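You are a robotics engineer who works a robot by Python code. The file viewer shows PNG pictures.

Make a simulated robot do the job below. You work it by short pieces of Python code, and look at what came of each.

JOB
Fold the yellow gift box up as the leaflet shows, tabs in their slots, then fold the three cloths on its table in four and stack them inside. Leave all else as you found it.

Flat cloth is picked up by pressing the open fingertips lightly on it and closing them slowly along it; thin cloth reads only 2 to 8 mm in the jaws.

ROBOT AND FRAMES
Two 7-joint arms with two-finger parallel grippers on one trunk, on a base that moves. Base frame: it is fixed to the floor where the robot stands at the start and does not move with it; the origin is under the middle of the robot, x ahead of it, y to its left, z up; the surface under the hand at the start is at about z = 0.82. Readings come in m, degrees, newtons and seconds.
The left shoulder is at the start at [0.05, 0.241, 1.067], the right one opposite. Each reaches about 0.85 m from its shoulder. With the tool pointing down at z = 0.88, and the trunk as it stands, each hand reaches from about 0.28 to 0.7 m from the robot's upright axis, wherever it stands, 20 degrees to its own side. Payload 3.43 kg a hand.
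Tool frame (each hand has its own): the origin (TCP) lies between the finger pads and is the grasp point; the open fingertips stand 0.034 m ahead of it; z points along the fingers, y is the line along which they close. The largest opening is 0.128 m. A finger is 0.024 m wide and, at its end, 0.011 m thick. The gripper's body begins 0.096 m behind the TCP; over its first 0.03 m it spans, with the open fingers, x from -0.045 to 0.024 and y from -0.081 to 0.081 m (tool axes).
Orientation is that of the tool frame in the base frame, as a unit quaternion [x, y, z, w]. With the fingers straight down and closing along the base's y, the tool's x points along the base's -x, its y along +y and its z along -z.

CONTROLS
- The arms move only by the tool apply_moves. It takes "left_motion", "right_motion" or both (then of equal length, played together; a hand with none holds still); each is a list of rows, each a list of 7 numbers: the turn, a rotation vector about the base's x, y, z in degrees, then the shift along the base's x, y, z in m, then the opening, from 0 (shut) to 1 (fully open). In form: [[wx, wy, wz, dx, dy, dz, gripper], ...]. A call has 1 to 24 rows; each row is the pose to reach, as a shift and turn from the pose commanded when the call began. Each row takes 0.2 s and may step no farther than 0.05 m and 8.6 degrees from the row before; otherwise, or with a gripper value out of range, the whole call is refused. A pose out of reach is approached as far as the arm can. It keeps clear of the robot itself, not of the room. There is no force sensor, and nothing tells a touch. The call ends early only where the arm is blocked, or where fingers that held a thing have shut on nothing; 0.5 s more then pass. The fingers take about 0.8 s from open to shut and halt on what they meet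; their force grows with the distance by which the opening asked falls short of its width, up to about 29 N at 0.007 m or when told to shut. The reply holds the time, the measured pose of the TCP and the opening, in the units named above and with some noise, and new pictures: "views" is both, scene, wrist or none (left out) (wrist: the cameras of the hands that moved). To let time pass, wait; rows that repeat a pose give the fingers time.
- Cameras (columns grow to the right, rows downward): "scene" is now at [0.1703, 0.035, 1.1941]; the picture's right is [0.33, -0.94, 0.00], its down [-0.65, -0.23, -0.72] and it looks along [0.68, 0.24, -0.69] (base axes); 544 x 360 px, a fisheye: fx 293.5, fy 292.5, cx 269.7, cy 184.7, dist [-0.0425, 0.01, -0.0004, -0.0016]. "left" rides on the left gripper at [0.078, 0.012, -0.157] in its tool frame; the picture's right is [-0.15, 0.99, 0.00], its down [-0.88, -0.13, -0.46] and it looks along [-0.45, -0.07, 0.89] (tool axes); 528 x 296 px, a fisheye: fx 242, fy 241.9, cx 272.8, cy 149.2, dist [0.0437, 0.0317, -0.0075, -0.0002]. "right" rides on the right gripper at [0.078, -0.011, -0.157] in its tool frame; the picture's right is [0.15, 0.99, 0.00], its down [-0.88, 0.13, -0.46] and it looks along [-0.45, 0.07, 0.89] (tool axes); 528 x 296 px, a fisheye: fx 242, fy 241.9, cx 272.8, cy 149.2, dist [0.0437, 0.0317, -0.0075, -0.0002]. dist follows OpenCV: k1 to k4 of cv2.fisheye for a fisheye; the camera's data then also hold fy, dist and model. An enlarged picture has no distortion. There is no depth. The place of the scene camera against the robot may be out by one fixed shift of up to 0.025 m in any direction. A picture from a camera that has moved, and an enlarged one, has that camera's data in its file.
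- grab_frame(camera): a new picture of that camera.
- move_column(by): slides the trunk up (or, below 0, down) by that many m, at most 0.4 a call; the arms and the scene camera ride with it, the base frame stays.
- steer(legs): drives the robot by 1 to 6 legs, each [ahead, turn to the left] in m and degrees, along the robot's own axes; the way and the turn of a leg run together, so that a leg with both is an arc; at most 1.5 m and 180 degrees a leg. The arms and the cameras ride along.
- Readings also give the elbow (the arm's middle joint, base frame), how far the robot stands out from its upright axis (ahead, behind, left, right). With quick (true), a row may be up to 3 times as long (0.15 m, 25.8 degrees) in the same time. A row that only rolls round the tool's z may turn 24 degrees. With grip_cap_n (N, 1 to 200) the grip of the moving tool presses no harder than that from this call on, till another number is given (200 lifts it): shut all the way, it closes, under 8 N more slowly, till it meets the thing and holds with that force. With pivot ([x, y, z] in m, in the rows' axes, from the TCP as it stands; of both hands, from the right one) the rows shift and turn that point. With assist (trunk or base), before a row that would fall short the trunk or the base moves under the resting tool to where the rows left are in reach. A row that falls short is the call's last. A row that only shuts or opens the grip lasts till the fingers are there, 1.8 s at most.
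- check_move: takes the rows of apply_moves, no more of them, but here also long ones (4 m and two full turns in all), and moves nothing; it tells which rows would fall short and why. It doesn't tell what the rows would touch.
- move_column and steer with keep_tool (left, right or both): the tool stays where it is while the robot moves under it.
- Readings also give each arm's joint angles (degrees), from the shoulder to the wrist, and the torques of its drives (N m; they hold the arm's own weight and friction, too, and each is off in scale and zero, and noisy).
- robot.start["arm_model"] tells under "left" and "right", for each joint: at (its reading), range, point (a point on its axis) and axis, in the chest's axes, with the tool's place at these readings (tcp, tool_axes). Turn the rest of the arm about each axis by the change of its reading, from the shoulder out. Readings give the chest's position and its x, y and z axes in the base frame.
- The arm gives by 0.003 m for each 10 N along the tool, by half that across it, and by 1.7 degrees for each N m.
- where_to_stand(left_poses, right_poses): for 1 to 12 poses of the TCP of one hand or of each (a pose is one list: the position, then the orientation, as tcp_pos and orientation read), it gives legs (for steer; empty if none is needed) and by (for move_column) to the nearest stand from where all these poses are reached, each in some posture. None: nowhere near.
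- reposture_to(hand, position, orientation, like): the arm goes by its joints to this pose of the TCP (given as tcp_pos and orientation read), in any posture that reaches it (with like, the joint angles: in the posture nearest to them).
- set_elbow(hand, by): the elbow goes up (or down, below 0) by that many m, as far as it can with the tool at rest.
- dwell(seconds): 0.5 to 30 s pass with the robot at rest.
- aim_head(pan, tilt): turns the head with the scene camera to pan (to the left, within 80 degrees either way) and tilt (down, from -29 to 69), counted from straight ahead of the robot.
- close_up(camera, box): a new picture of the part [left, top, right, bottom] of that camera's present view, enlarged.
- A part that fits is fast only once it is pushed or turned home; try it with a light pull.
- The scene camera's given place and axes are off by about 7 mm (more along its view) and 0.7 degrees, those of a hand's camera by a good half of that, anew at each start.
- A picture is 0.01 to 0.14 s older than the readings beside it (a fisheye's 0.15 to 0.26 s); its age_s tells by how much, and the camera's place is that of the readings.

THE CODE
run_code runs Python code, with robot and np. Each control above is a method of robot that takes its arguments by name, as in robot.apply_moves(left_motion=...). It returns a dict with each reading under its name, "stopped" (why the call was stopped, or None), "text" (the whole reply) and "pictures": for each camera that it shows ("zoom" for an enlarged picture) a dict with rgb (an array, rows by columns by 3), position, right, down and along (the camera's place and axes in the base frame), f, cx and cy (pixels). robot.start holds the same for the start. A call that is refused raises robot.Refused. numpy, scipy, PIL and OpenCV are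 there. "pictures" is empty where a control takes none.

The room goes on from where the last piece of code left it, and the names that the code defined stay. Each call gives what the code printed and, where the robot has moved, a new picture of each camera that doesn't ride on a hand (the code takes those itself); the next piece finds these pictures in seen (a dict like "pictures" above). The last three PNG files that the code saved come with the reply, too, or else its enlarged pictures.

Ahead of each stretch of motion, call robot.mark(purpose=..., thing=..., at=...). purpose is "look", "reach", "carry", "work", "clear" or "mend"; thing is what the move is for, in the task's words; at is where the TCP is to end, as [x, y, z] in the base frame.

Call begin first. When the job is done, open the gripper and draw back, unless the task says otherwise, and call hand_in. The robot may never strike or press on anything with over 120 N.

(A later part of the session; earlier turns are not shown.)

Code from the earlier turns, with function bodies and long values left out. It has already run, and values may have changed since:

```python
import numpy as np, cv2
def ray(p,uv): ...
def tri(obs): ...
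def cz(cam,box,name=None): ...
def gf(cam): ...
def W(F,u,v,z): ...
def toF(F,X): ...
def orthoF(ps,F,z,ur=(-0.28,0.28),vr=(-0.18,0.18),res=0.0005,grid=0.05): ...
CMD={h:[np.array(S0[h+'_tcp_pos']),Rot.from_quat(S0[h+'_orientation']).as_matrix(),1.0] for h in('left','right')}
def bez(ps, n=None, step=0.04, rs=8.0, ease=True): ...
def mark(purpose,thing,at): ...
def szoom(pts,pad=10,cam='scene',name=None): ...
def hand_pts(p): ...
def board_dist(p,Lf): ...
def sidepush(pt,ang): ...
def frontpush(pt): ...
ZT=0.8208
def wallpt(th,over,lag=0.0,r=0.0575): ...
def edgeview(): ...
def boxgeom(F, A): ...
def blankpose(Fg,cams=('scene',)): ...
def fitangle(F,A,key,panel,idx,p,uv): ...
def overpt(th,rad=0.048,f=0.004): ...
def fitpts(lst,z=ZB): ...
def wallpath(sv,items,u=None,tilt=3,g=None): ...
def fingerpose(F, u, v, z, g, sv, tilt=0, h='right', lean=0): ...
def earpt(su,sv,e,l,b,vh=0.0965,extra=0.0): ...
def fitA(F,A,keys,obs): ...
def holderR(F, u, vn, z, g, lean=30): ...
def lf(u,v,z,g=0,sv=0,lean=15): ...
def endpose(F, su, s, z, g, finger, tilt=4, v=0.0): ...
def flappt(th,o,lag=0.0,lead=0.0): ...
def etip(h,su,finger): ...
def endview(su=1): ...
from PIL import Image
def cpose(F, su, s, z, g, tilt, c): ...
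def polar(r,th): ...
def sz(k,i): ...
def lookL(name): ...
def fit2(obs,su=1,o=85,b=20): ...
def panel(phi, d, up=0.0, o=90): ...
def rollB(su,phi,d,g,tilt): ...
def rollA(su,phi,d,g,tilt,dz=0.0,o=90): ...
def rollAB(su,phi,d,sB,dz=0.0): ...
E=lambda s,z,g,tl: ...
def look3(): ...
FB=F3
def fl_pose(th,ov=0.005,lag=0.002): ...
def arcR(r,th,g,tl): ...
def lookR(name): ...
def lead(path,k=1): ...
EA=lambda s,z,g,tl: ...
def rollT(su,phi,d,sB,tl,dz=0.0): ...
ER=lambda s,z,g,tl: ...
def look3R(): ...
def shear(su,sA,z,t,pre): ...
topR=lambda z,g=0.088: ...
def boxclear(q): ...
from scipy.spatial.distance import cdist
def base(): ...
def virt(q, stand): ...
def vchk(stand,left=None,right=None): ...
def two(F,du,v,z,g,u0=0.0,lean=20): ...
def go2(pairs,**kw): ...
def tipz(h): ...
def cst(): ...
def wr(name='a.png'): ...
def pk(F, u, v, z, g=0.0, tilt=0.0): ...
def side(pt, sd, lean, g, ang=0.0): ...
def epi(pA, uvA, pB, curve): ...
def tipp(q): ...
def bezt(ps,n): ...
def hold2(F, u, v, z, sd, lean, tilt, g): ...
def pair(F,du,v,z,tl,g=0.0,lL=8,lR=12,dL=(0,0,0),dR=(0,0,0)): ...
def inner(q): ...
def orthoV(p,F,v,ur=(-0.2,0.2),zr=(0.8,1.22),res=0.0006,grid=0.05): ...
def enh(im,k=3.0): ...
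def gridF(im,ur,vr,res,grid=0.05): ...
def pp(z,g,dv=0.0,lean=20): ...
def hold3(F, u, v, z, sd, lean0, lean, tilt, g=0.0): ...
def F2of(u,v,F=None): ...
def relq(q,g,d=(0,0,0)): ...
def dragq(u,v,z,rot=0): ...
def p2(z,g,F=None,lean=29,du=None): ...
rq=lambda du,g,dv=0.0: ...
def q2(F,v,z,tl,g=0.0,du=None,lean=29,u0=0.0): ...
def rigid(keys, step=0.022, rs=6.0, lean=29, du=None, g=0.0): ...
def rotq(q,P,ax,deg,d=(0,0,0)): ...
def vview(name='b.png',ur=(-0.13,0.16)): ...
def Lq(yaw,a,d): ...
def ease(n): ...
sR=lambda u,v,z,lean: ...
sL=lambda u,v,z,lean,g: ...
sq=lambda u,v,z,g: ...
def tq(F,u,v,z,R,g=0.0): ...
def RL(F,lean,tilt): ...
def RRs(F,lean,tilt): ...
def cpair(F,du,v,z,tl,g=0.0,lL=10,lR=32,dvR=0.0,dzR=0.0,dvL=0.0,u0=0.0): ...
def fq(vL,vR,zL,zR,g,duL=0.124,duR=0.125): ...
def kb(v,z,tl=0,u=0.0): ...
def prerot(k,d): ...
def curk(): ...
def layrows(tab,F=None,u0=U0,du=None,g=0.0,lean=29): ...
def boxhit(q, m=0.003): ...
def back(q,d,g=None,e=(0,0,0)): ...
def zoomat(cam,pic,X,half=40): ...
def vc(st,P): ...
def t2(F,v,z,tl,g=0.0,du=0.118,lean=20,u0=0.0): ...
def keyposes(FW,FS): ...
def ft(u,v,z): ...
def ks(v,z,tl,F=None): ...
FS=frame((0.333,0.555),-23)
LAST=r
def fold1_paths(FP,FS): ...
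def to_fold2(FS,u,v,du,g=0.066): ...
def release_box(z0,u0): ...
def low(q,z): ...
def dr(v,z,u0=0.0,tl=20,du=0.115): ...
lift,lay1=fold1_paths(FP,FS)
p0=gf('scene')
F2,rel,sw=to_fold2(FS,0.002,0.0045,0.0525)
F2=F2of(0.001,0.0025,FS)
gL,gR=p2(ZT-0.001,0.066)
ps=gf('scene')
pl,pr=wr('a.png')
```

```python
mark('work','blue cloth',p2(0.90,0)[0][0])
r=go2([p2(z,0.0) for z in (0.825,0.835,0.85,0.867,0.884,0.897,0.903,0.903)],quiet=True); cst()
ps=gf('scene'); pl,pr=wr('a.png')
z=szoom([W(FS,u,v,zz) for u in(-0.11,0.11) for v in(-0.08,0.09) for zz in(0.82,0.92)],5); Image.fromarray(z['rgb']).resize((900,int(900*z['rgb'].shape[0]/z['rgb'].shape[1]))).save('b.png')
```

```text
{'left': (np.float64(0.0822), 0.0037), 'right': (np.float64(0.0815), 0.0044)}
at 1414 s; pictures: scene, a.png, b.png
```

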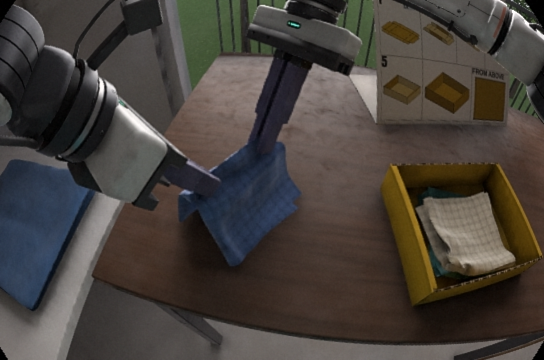

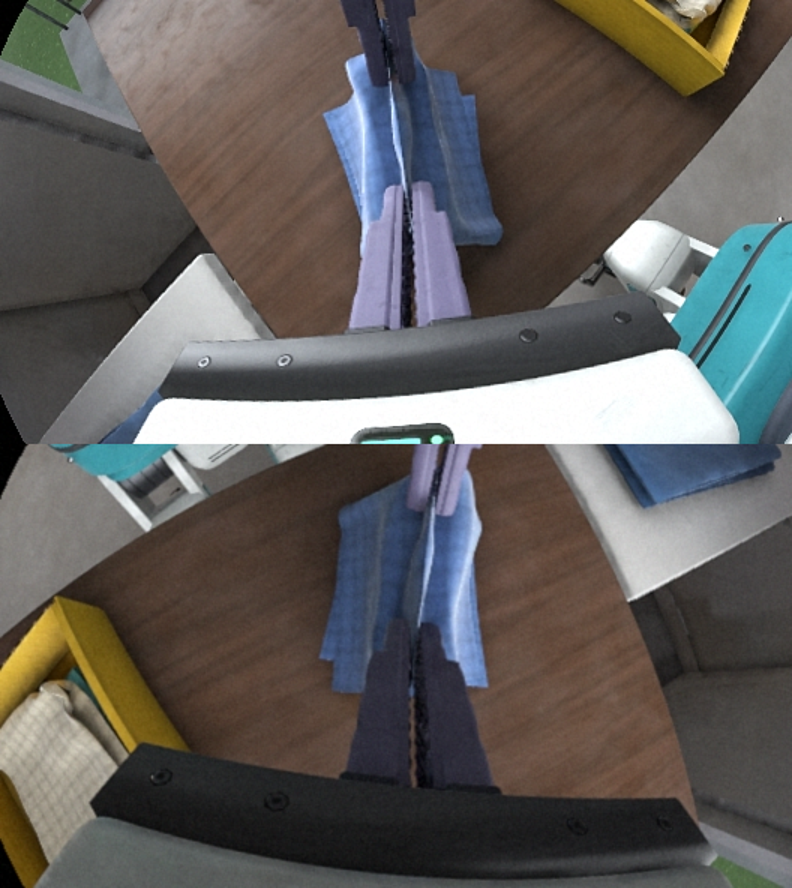

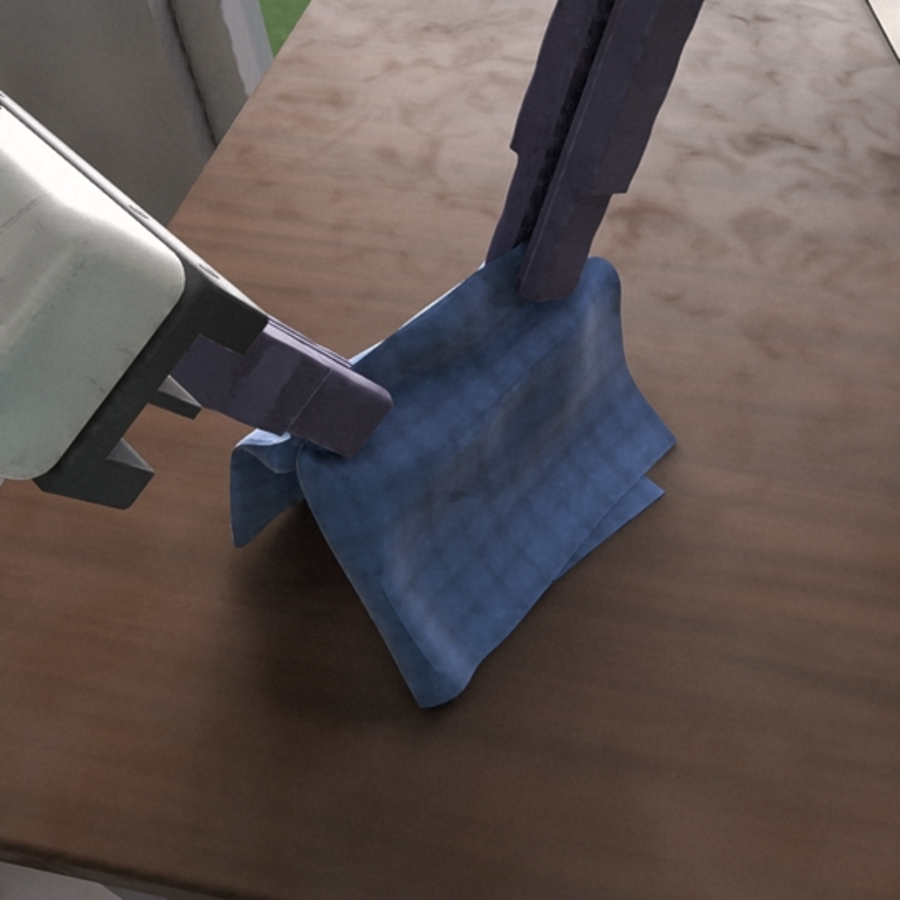

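```python
k0=(F2['c'][0],F2['c'][1],F2['ang'],0.903,0); k1=kb(0.02,1.035,5,0.0)
P=rigid([k0,k0[:3]+(1.04,0),k0[:3]+(1.045,0),k1[:3]+(1.045,5),k1],step=0.03)
mark('carry','blue cloth',P[-1][0][0])
r=go2(P+[P[-1]]*2); cst()
ps=gf('scene'); pl,pr=wr('a.png'); Image.fromarray(ps['rgb']).resize((1088,720)).save('b.png')
Image.fromarray(np.hstack([orthoF(p,FB,0.925,(-0.14,0.14),(-0.12,0.14),0.0005) for p in (pl,pr)])).save('c.png')
```

```text
t 1417.6
left tcp [0.3906 0.2734 1.0697] err mm [ 1.  -1.  -0.7] deg 0.77 gap 0.0037 q [112.7, -9.0, -75.4, 75.8, -76.9, 75.8, 2.8]
right tcp [0.4377 0.1654 1.0695] err mm [-0.3  1.9 -0.9] deg 0.31 gap 0.0044 q [114.8, 76.9, -80.1, 95.4, -52.5, 106.9, -61.3]
{'left': (np.float64(0.2136), 0.0037), 'right': (np.float64(0.2133), 0.0044)}
at 1418 s; pictures: scene, a.png, b.png, c.png
```

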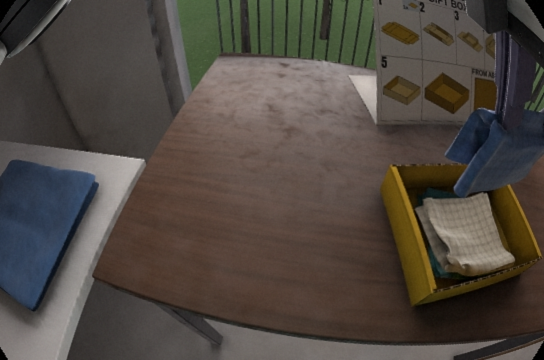

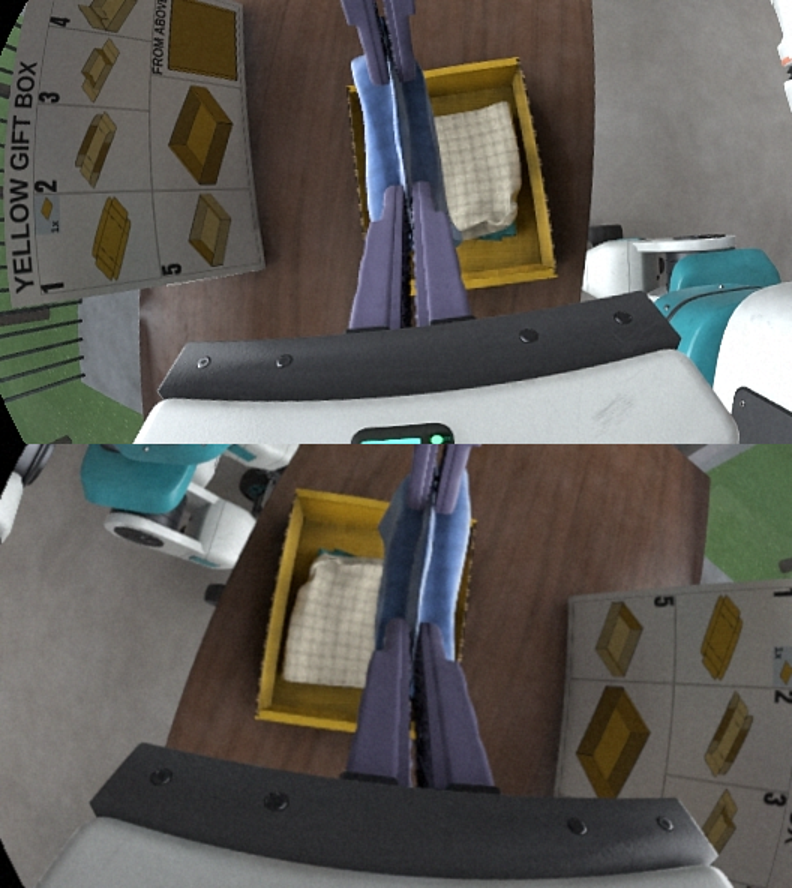

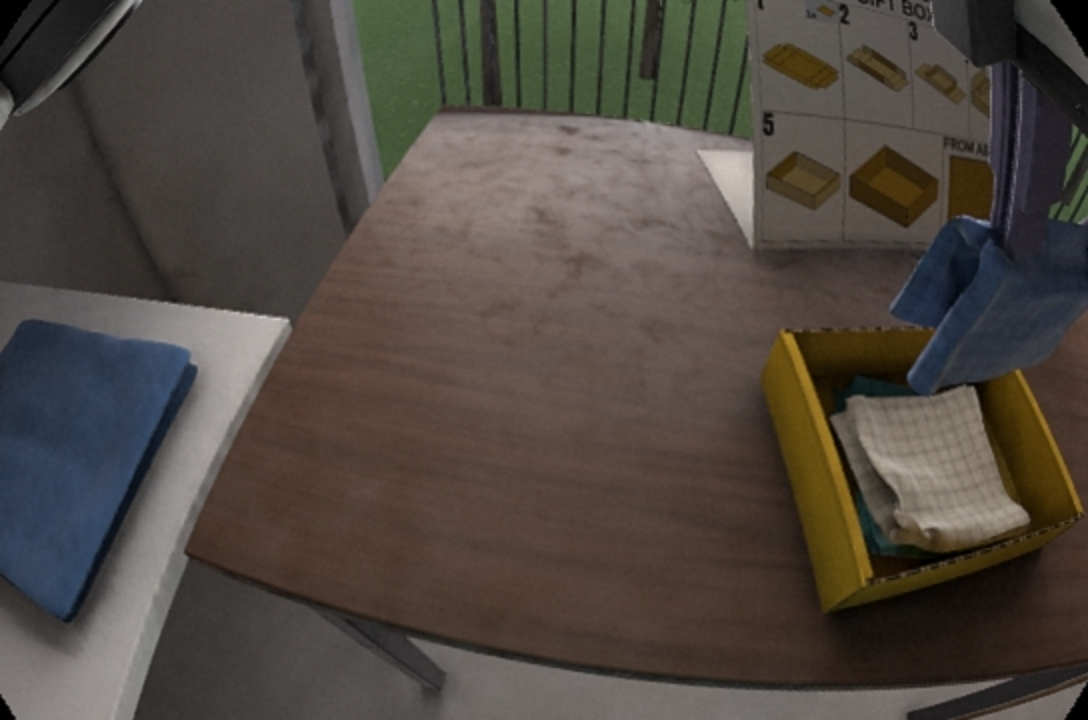

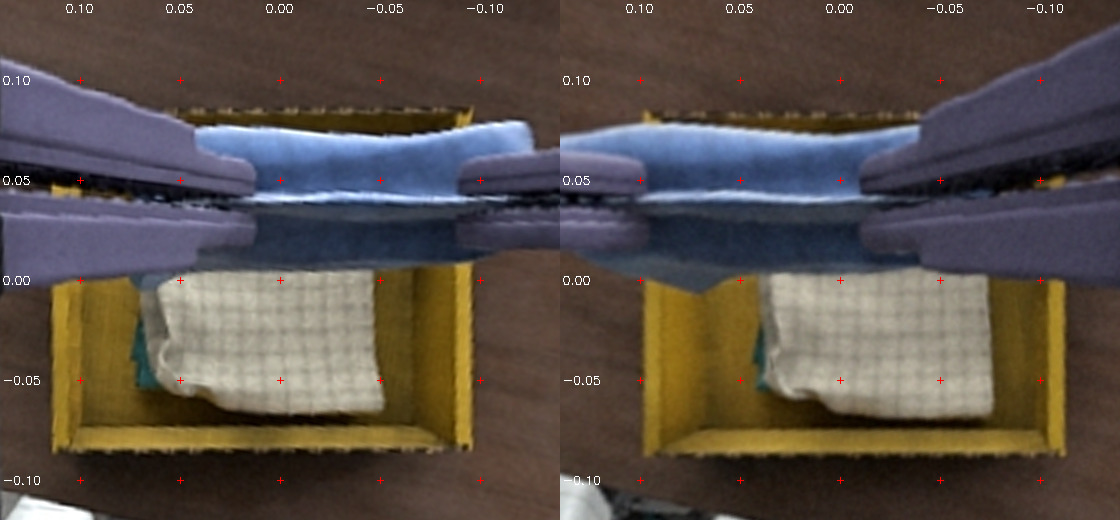

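```python
z1=cz('scene',[425,85,543,215]); z2=cz('left',[215,10,335,180]); z3=cz('right',[225,0,345,170])
def g6(a): return (255*(a/255.)**0.65).astype(np.uint8)
Image.fromarray(np.hstack([cv2.resize(g6(z['rgb']),(int(800*z['rgb'].shape[1]/z['rgb'].shape[0]),800)) for z in (z1,z2,z3)])).save('a.png')
print([z['rgb'].shape for z in (z1,z2,z3)])
for nm,obs in (('nearL',[(ps,(458,195.5)),(pl,(305,160)),(pr,(252,62))]),):
    X,res=tri(obs); print(nm,toF(FB,X).round(3),np.round(res,4))
```

```text
[(544, 544, 3), (528, 528, 3), (528, 528, 3)]
nearL [ 0.066 -0.001  0.924] [0.0043 0.0037 0.0059]
at 1418 s; pictures: none, as the robot has not moved
```

View a.png

```text
The path a.png is not an absolute path, it should start with `/`. Maybe you meant /a.png?
```

```python
import os
Image.fromarray(np.hstack([cv2.resize(g6(z['rgb']),(620,620)) for z in (z1,z2,z3)])).save('zz.png'); print(os.getcwd())
```

```text
/workdir/runs/start0
at 1418 s; pictures: zz.png
```

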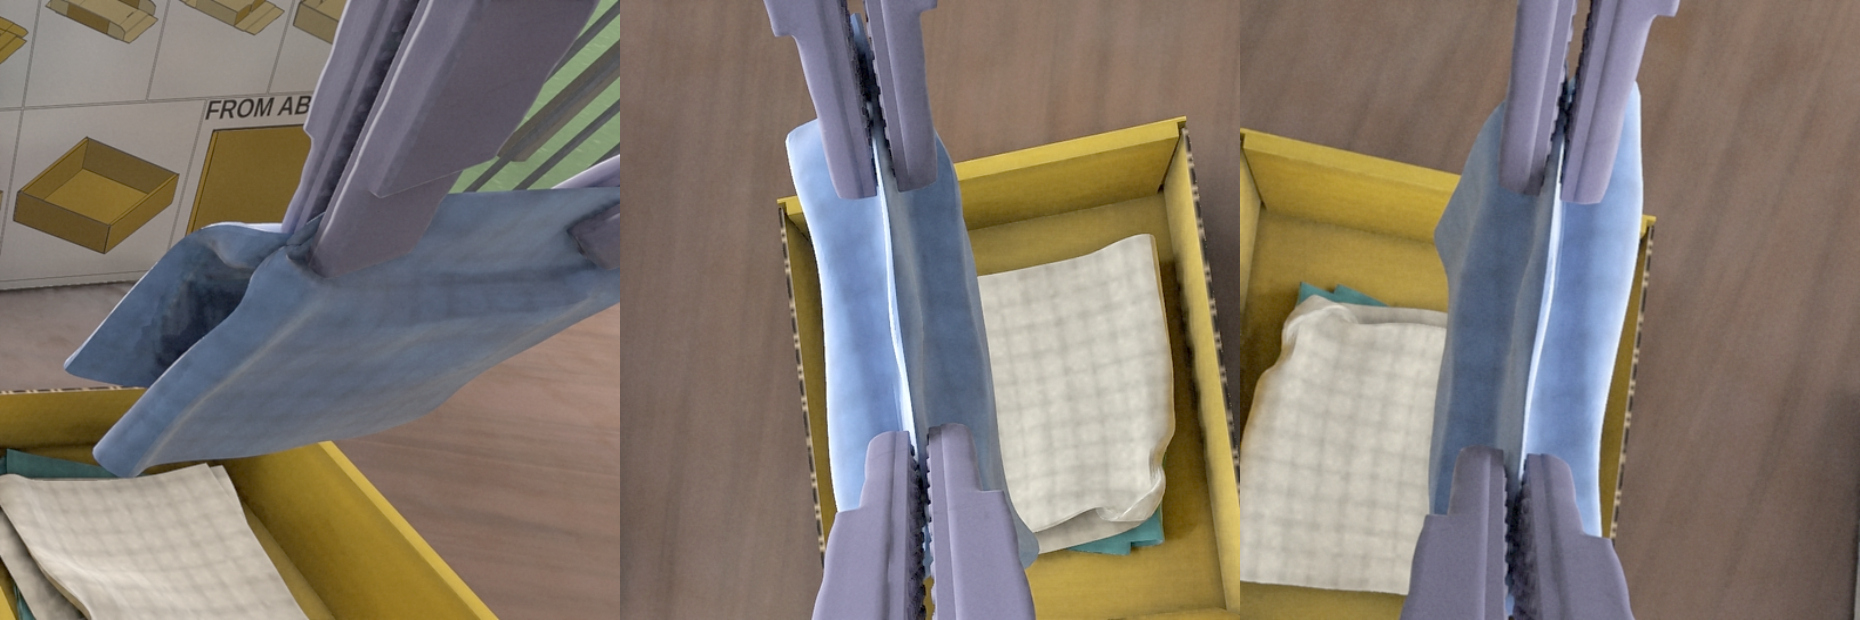

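```python
U0=-0.004
P=rigid([k1,kb(0.014,0.995,8,U0),kb(0.012,0.962,14,U0),kb(0.055,0.962,20,U0),kb(0.095,0.961,22,U0)],step=0.015,rs=4)
print([toF(FB,tipp(p[1])).round(3).tolist() for p in P])
mark('carry','blue cloth',P[-1][0][0])
r=go2(P+[P[-1]]*2,quiet=True); cst()
ps=gf('scene'); pl,pr=wr('a.png'); z1=cz('scene',[380,90,543,253]); Image.fromarray(g6(z1['rgb'])).resize((800,800)).save('b.png')
Image.fromarray(np.hstack([orthoF(p,FB,0.85,(-0.14,0.14),(-0.12,0.14),0.0005) for p in (ps,pl,pr)])).save('c.png')
```

```text
[[-0.045, 0.018, 1.034], [-0.046, 0.017, 1.02], [-0.047, 0.017, 1.006], [-0.047, 0.02, 0.992], [-0.048, 0.028, 0.98], [-0.048, 0.041, 0.972], [-0.048, 0.056, 0.969], [-0.048, 0.071, 0.967], [-0.048, 0.085, 0.967], [-0.048, 0.093, 0.966]]
{'left': (np.float64(0.14), 0.0037), 'right': (np.float64(0.1402), 0.0044)}
at 1422 s; pictures: scene, a.png, b.png, c.png
```

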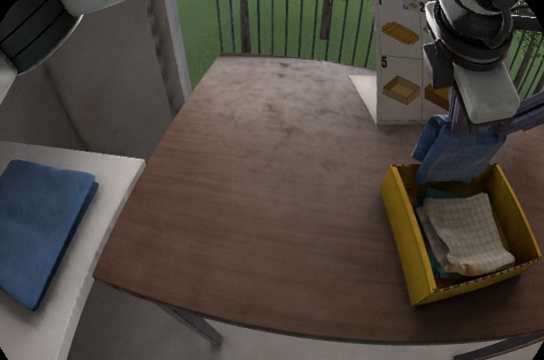

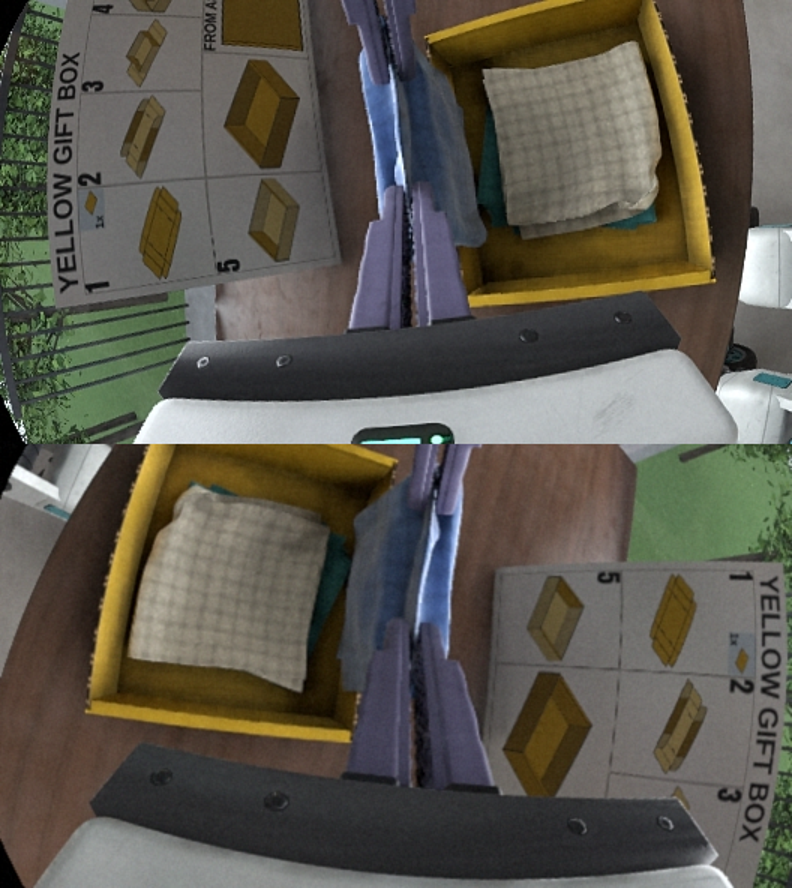

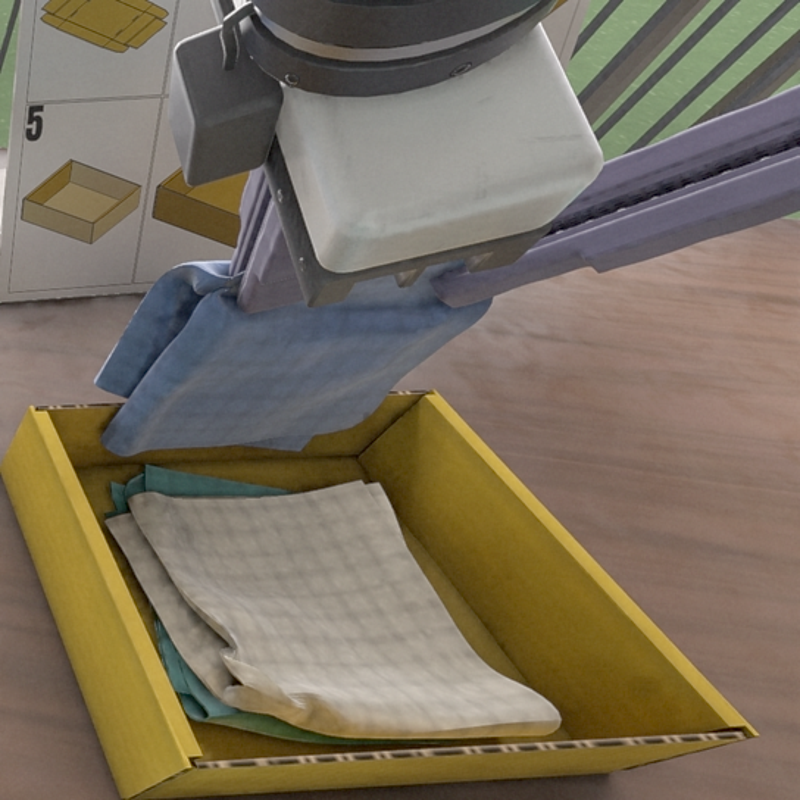

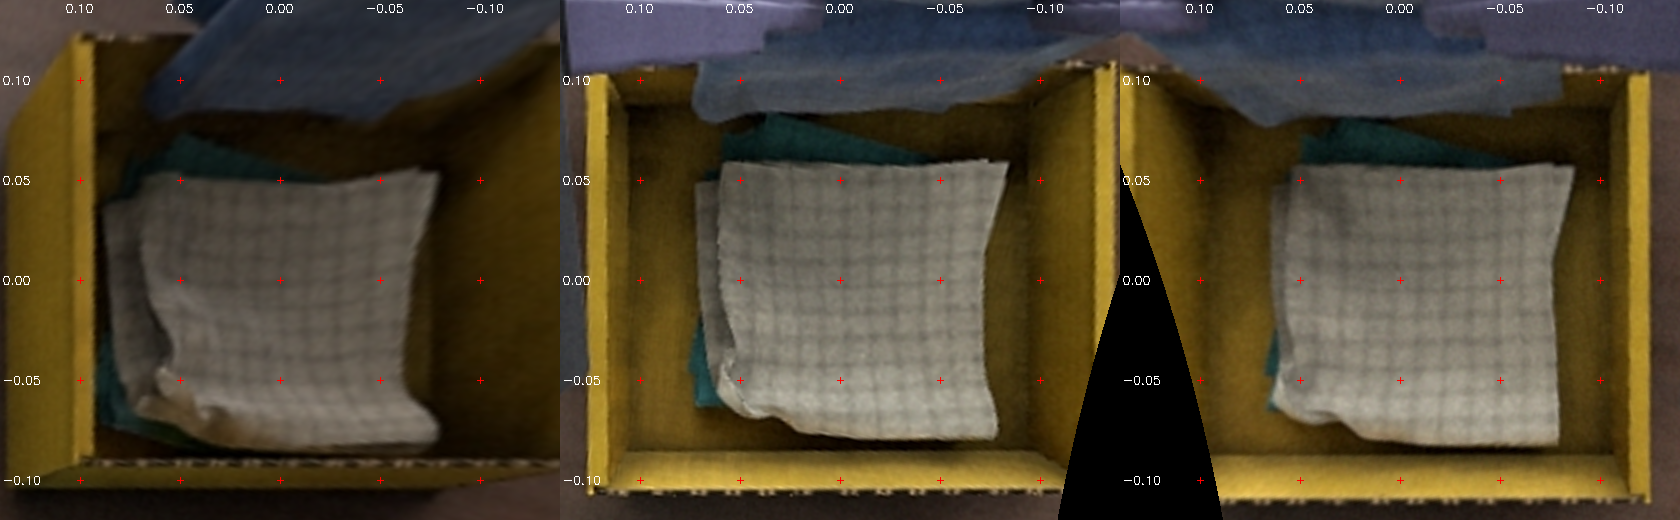

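```python
def along_ray(p,uv,us):
    d=ray(p,uv); o=toF(FB,p['position']); e=toF(FB,p['position']+d)-o
    return [(o+e*(u-o[0])/e[0]).round(3).tolist() for u in us]
s=544/800
print('far corner',along_ray(z1,(95*s,383*s),(0.06,0.07,0.08)))
print('near corner',along_ray(z1,(112*s,450*s),(0.06,0.07,0.08)))
print('far shoulder',along_ray(z1,(170*s,268*s),(0.06,0.07,0.08)))
print('rim corner',along_ray(z1,(35*s,407*s),(0.11,0.118)))
zz=cz('scene',[402,135,452,185]); Image.fromarray(g6(zz['rgb'])).resize((800,800)).save('zz2.png')
```

```text
far corner [[0.06, 0.132, 0.858], [0.07, 0.12, 0.871], [0.08, 0.108, 0.883]]
near corner [[0.06, 0.089, 0.844], [0.07, 0.079, 0.857], [0.08, 0.069, 0.87]]
far shoulder [[0.06, 0.128, 0.949], [0.07, 0.116, 0.958], [0.08, 0.104, 0.967]]
rim corner [[0.11, 0.107, 0.867], [0.118, 0.096, 0.879]]
at 1422 s; pictures: zz2.png
```

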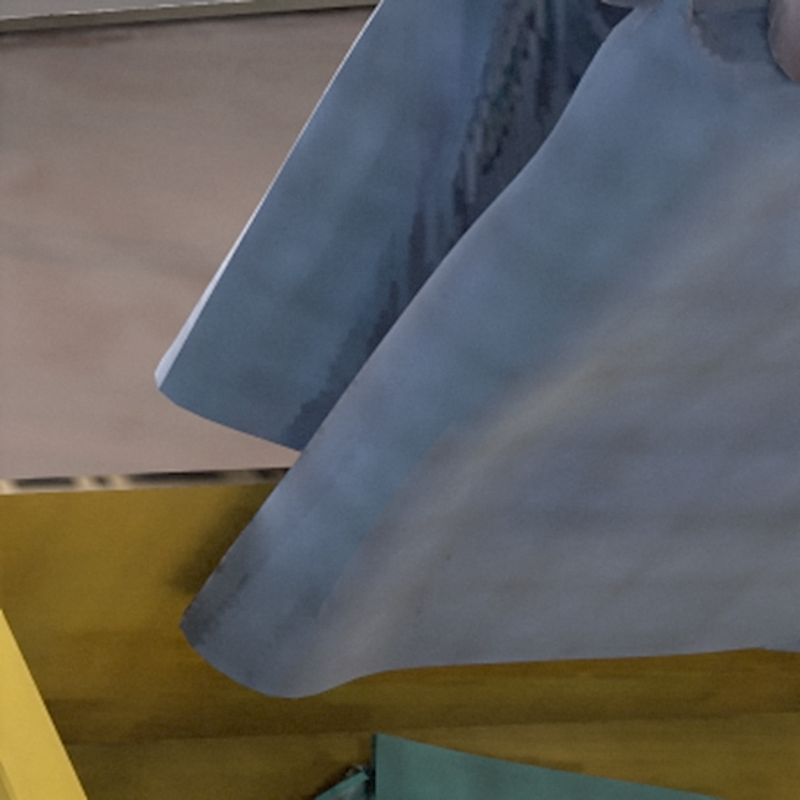

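```python
tab=[(0.094,0.969,0.969,22),(0.087,0.981,0.981,20),(0.072,0.988,0.988,18),(0.055,0.986,0.986,16),(0.042,0.977,0.977,15),(0.038,0.964,0.964,15),(0.043,0.955,0.955,15),(0.055,0.952,0.952,16),(0.069,0.951,0.951,17),(0.079,0.951,0.951,18),(0.083,0.951,0.951,18)]
P=layrows(tab,u0=U0)
mark('mend','blue cloth',P[-1][0][0])
r=go2(P+[P[-1]],quiet=True); cst()
ps=gf('scene'); pl,pr=wr('a.png'); z1=cz('scene',[380,90,543,253]); Image.fromarray(g6(z1['rgb'])).resize((800,800)).save('b.png')
Image.fromarray(np.hstack([orthoF(p,FB,0.845,(-0.14,0.14),(-0.12,0.14),0.0005) for p in (ps,pl,pr)])).save('c.png')
```

```text
{'left': (np.float64(0.1295), 0.0037), 'right': (np.float64(0.1298), 0.0044)}
at 1426 s; pictures: scene, a.png, b.png, c.png
```

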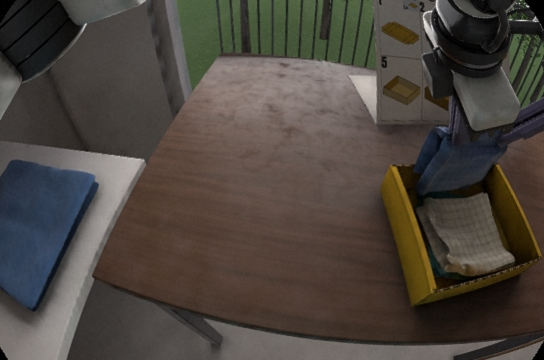

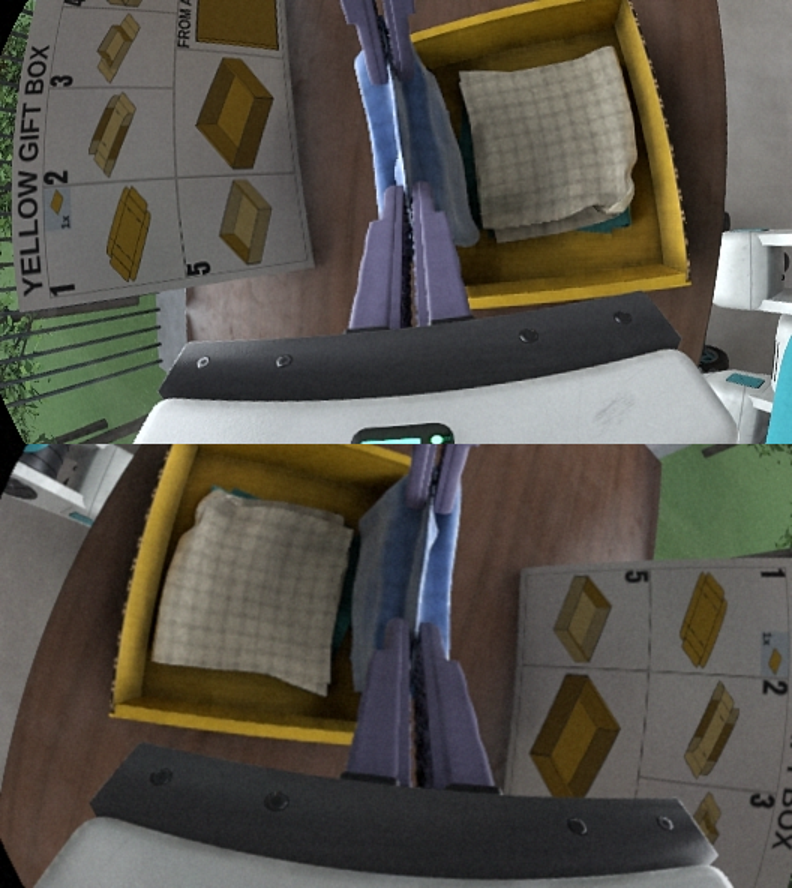

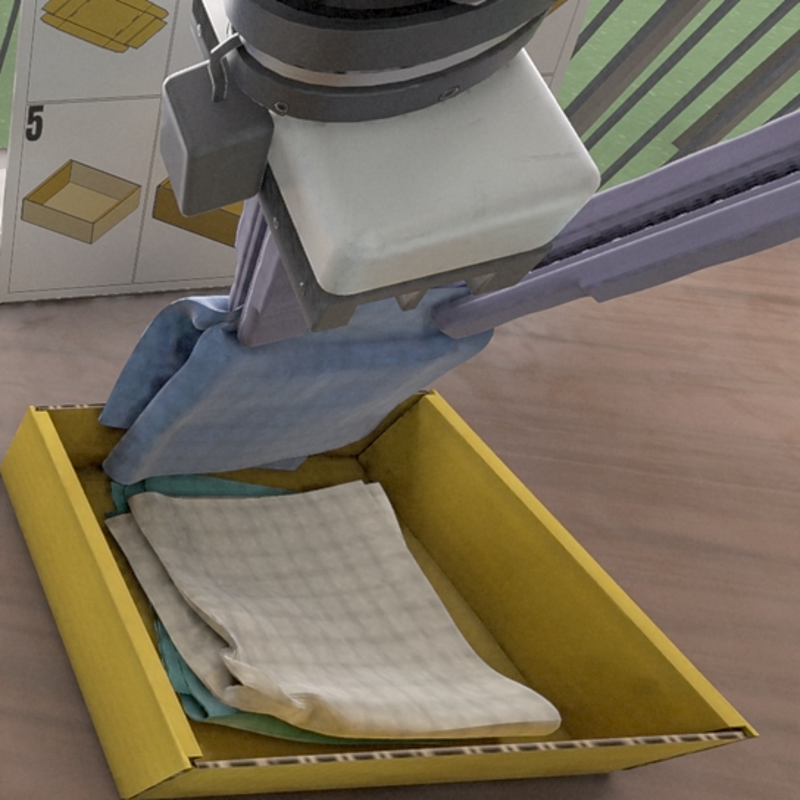

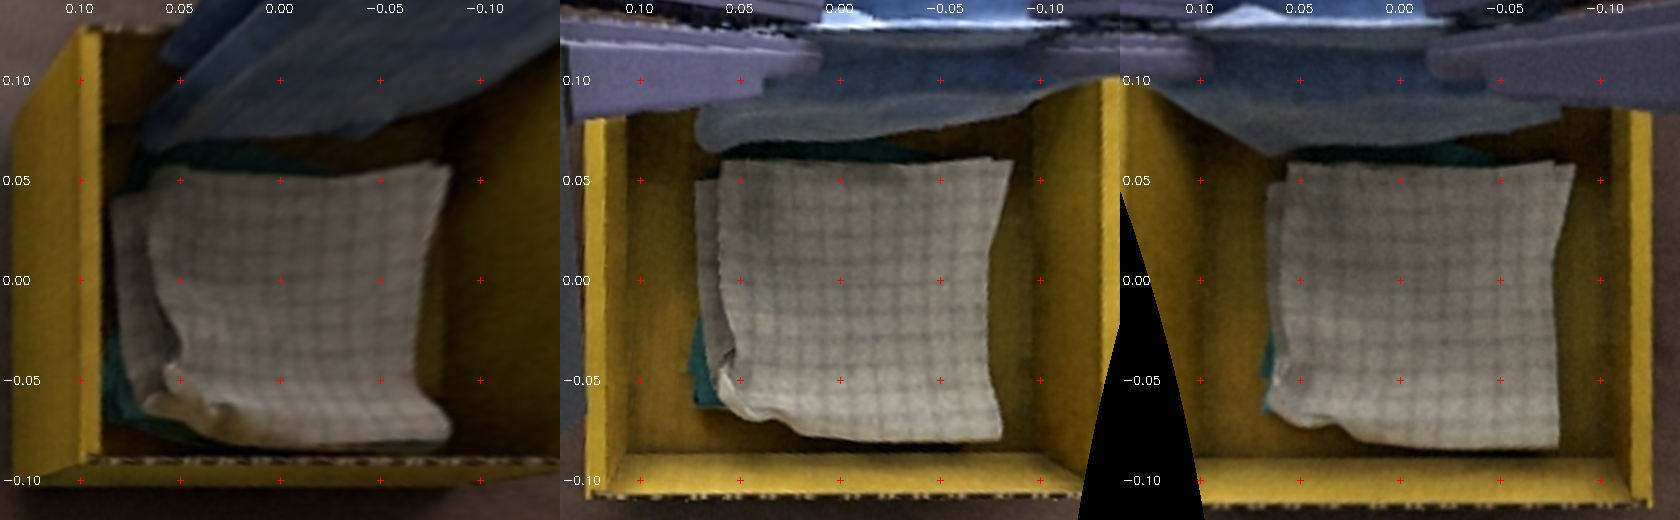

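```python
tab=[(0.082,0.945,0.944,18),(0.075,0.940,0.939,18),(0.061,0.938,0.937,18),(0.046,0.934,0.933,17),(0.031,0.927,0.926,16),(0.016,0.917,0.916,15),(0.001,0.905,0.904,14),(-0.014,0.892,0.891,12),(-0.029,0.879,0.878,11),(-0.041,0.868,0.867,10),(-0.049,0.859,0.858,9),(-0.052,0.855,0.854,8)]
P=layrows(tab,u0=U0)
print(min(min(boxhit(a),boxhit(b)) for a,b in P))
mark('carry','blue cloth',P[-1][0][0])
r=go2(P+[P[-1]],quiet=True); cst()
ps=gf('scene'); pl,pr=wr('a.png')
Image.fromarray(np.hstack([orthoF(p,FB,0.85,(-0.14,0.14),(-0.12,0.14),0.0005) for p in (ps,pl,pr)])).save('c.png')
```

```text
0.0205
{'left': (np.float64(0.0341), 0.0037), 'right': (np.float64(0.0335), 0.0044)}
at 1430 s; pictures: scene, a.png, c.png
```

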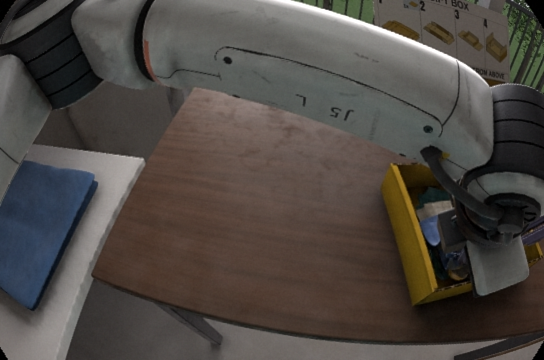

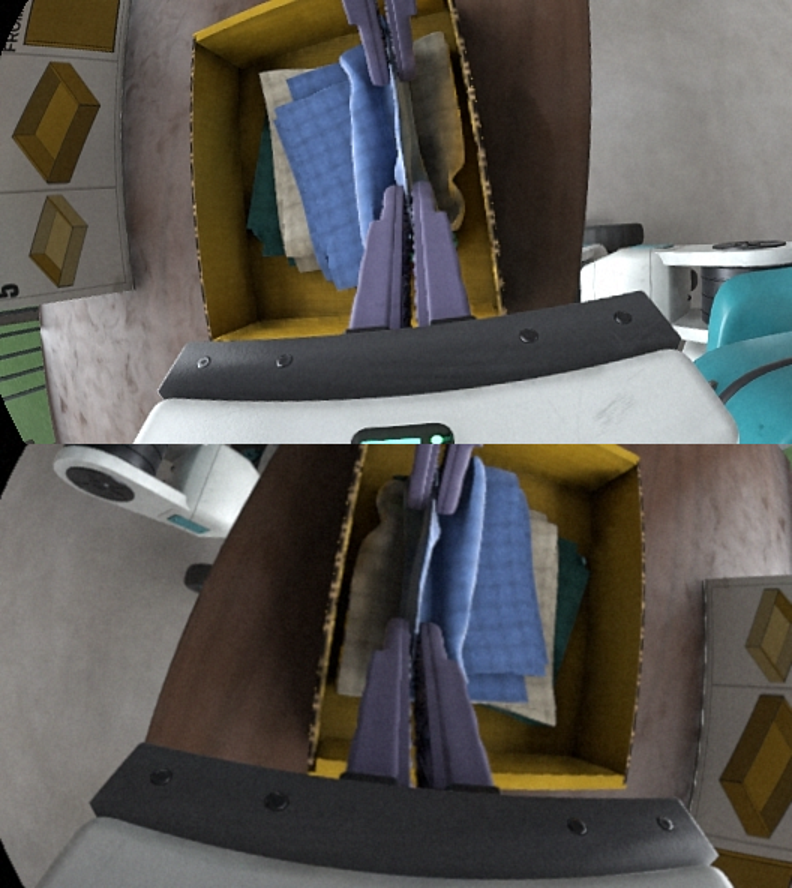

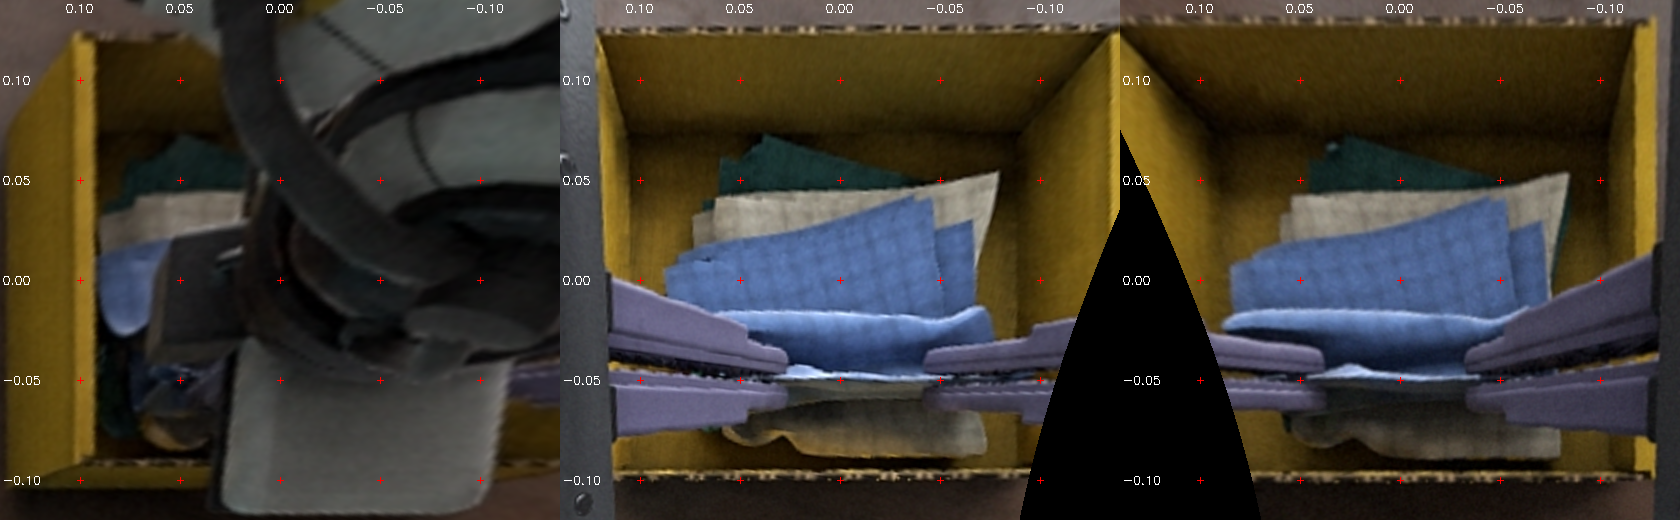

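```python
a=[q2(FB,-0.052,0.855,8,0.022,None,29,U0),q2(FB,-0.053,0.856,8,0.024,None,29,U0),q2(FB,-0.053,0.857,8,0.024,None,29,U0)]
P=a+[tuple(back(q,d,None,FB['v']*dv) for q in a[-1]) for d,dv in((0.008,0),(0.02,0.001),(0.036,0.003),(0.052,0.006),(0.06,0.008))]
print(min(min(boxhit(a_),boxhit(b_)) for a_,b_ in P))
mark('clear','blue cloth',P[-1][0][0])
r=go2(P+[P[-1]],quiet=True); cst()
ps=gf('scene'); pl,pr=wr('a.png')
zl=szoom([W(FB,u,v,0.86) for u in(-0.1,0.1) for v in(-0.1,0.1)],5,'left'); zr=szoom([W(FB,u,v,0.86) for u in(-0.1,0.1) for v in(-0.1,0.1)],5,'right'); z1=cz('scene',[390,160,530,300])
Image.fromarray(np.hstack([cv2.resize(g6(z['rgb']),(620,620)) for z in (z1,zl,zr)])).save('b.png')
Image.fromarray(np.hstack([orthoF(p,FB,0.85,(-0.14,0.14),(-0.12,0.14),0.0005) for p in (zl,zr)])).save('c.png')
```

```text
0.008
{'left': (np.float64(0.0888), 0.0237), 'right': (np.float64(0.0885), 0.0244)}
at 1432 s; pictures: scene, a.png, b.png, c.png
```

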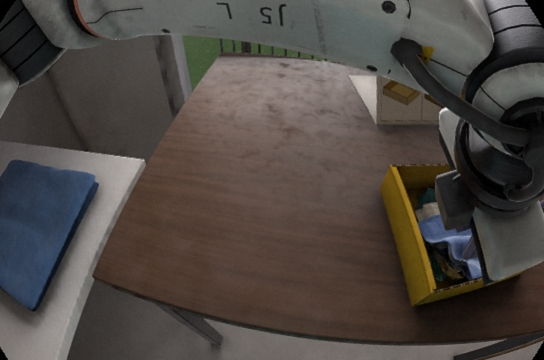

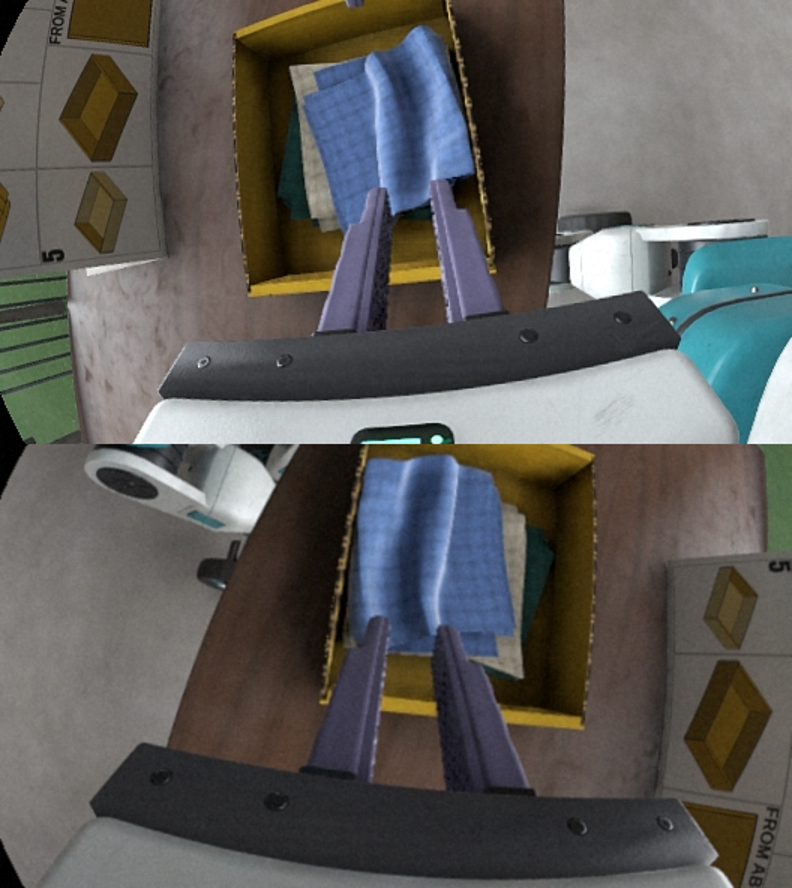

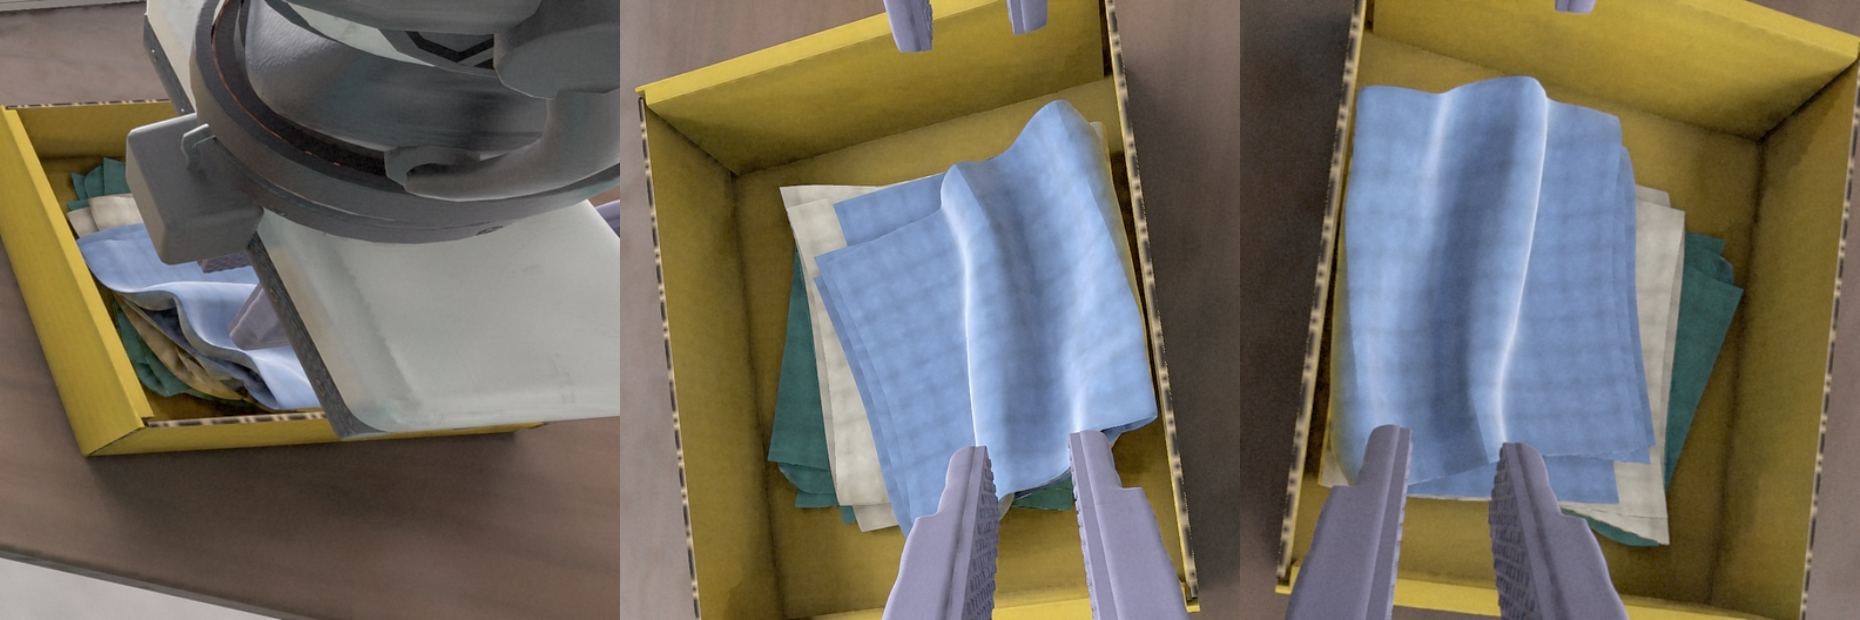

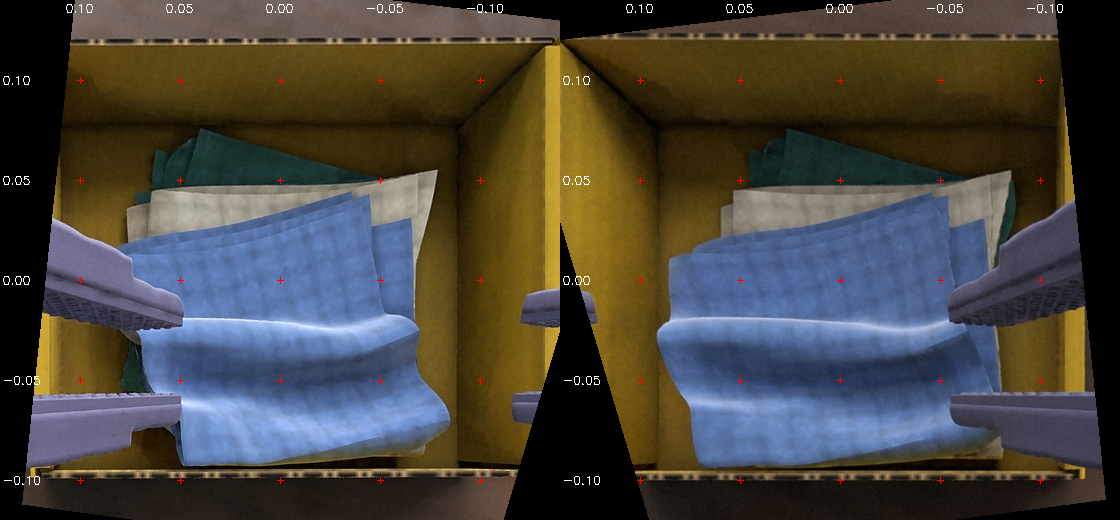

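```python
def sp(vn,g,z,tl=0,gR=None):
    # near finger's inner face stays at vn, the far one stands g farther
    gR=g if gR is None else gR
    return (q2(FB,vn+g/2,z,tl,g,0.046,29,0.004)[0],q2(FB,vn+gR/2,z,tl,gR,0.046,29,0.004)[1])
hv=sp(-0.060,0.054,0.875,0); 
Lp,Rp=[lead(bez([CMD[h],sp(-0.058,0.054,0.90,0)[i],hv[i]],4,step=0.03),2) for i,h in enumerate(('left','right'))]
P=list(zip(Lp,Rp))+[sp(-0.060,0.054,z,tl) for z,tl in((0.862,-1),(0.851,-2),(0.843,-3),(0.839,-3),(0.839,-3))]
Q=[sp(-0.060,0.054+0.03*s,0.839,-3,0.054+0.022*s) for s in (0.2,0.4,0.6,0.8,1,1)]
print([min(boxhit(a_),boxhit(b_)) for a_,b_ in P+Q],min(cdist(hand_pts(a_),hand_pts(b_)).min() for a_,b_ in P+Q),vc(tuple(base()),P+Q))
mark('mend','blue cloth',P[-1][0][0])
r=go2(P); cst()
pl,pr=wr('a.png')
Image.fromarray(np.hstack([orthoF(p,FB,0.84,(-0.14,0.14),(-0.12,0.14),0.0005) for p in (pl,pr)])).save('c.png')
```

```text
[0.0221, 0.0221, 0.0219, 0.0206, 0.0189, 0.0181, 0.0186, 0.0186, 0.0186, 0.0186, 0.0186, 0.0186, 0.0186, 0.0186, 0.0186] 0.05001825405730895 ok
t 1433.6
left tcp [0.3468 0.2508 0.8747] err mm [-0.6 -0.3  0.2] deg 0.36 gap 0.0536 q [94.4, -8.0, -91.5, 91.6, -90.2, 58.6, 15.3]
right tcp [0.3882 0.1562 0.8747] err mm [-0.8  0.4  0.2] deg 0.24 gap 0.0543 q [89.0, 91.4, -86.5, 114.3, -60.6, 85.4, -70.9]
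{'left': (np.float64(0.0184), 0.0536), 'right': (np.float64(0.0184), 0.0543)}
at 1434 s; pictures: scene, a.png, c.png
```

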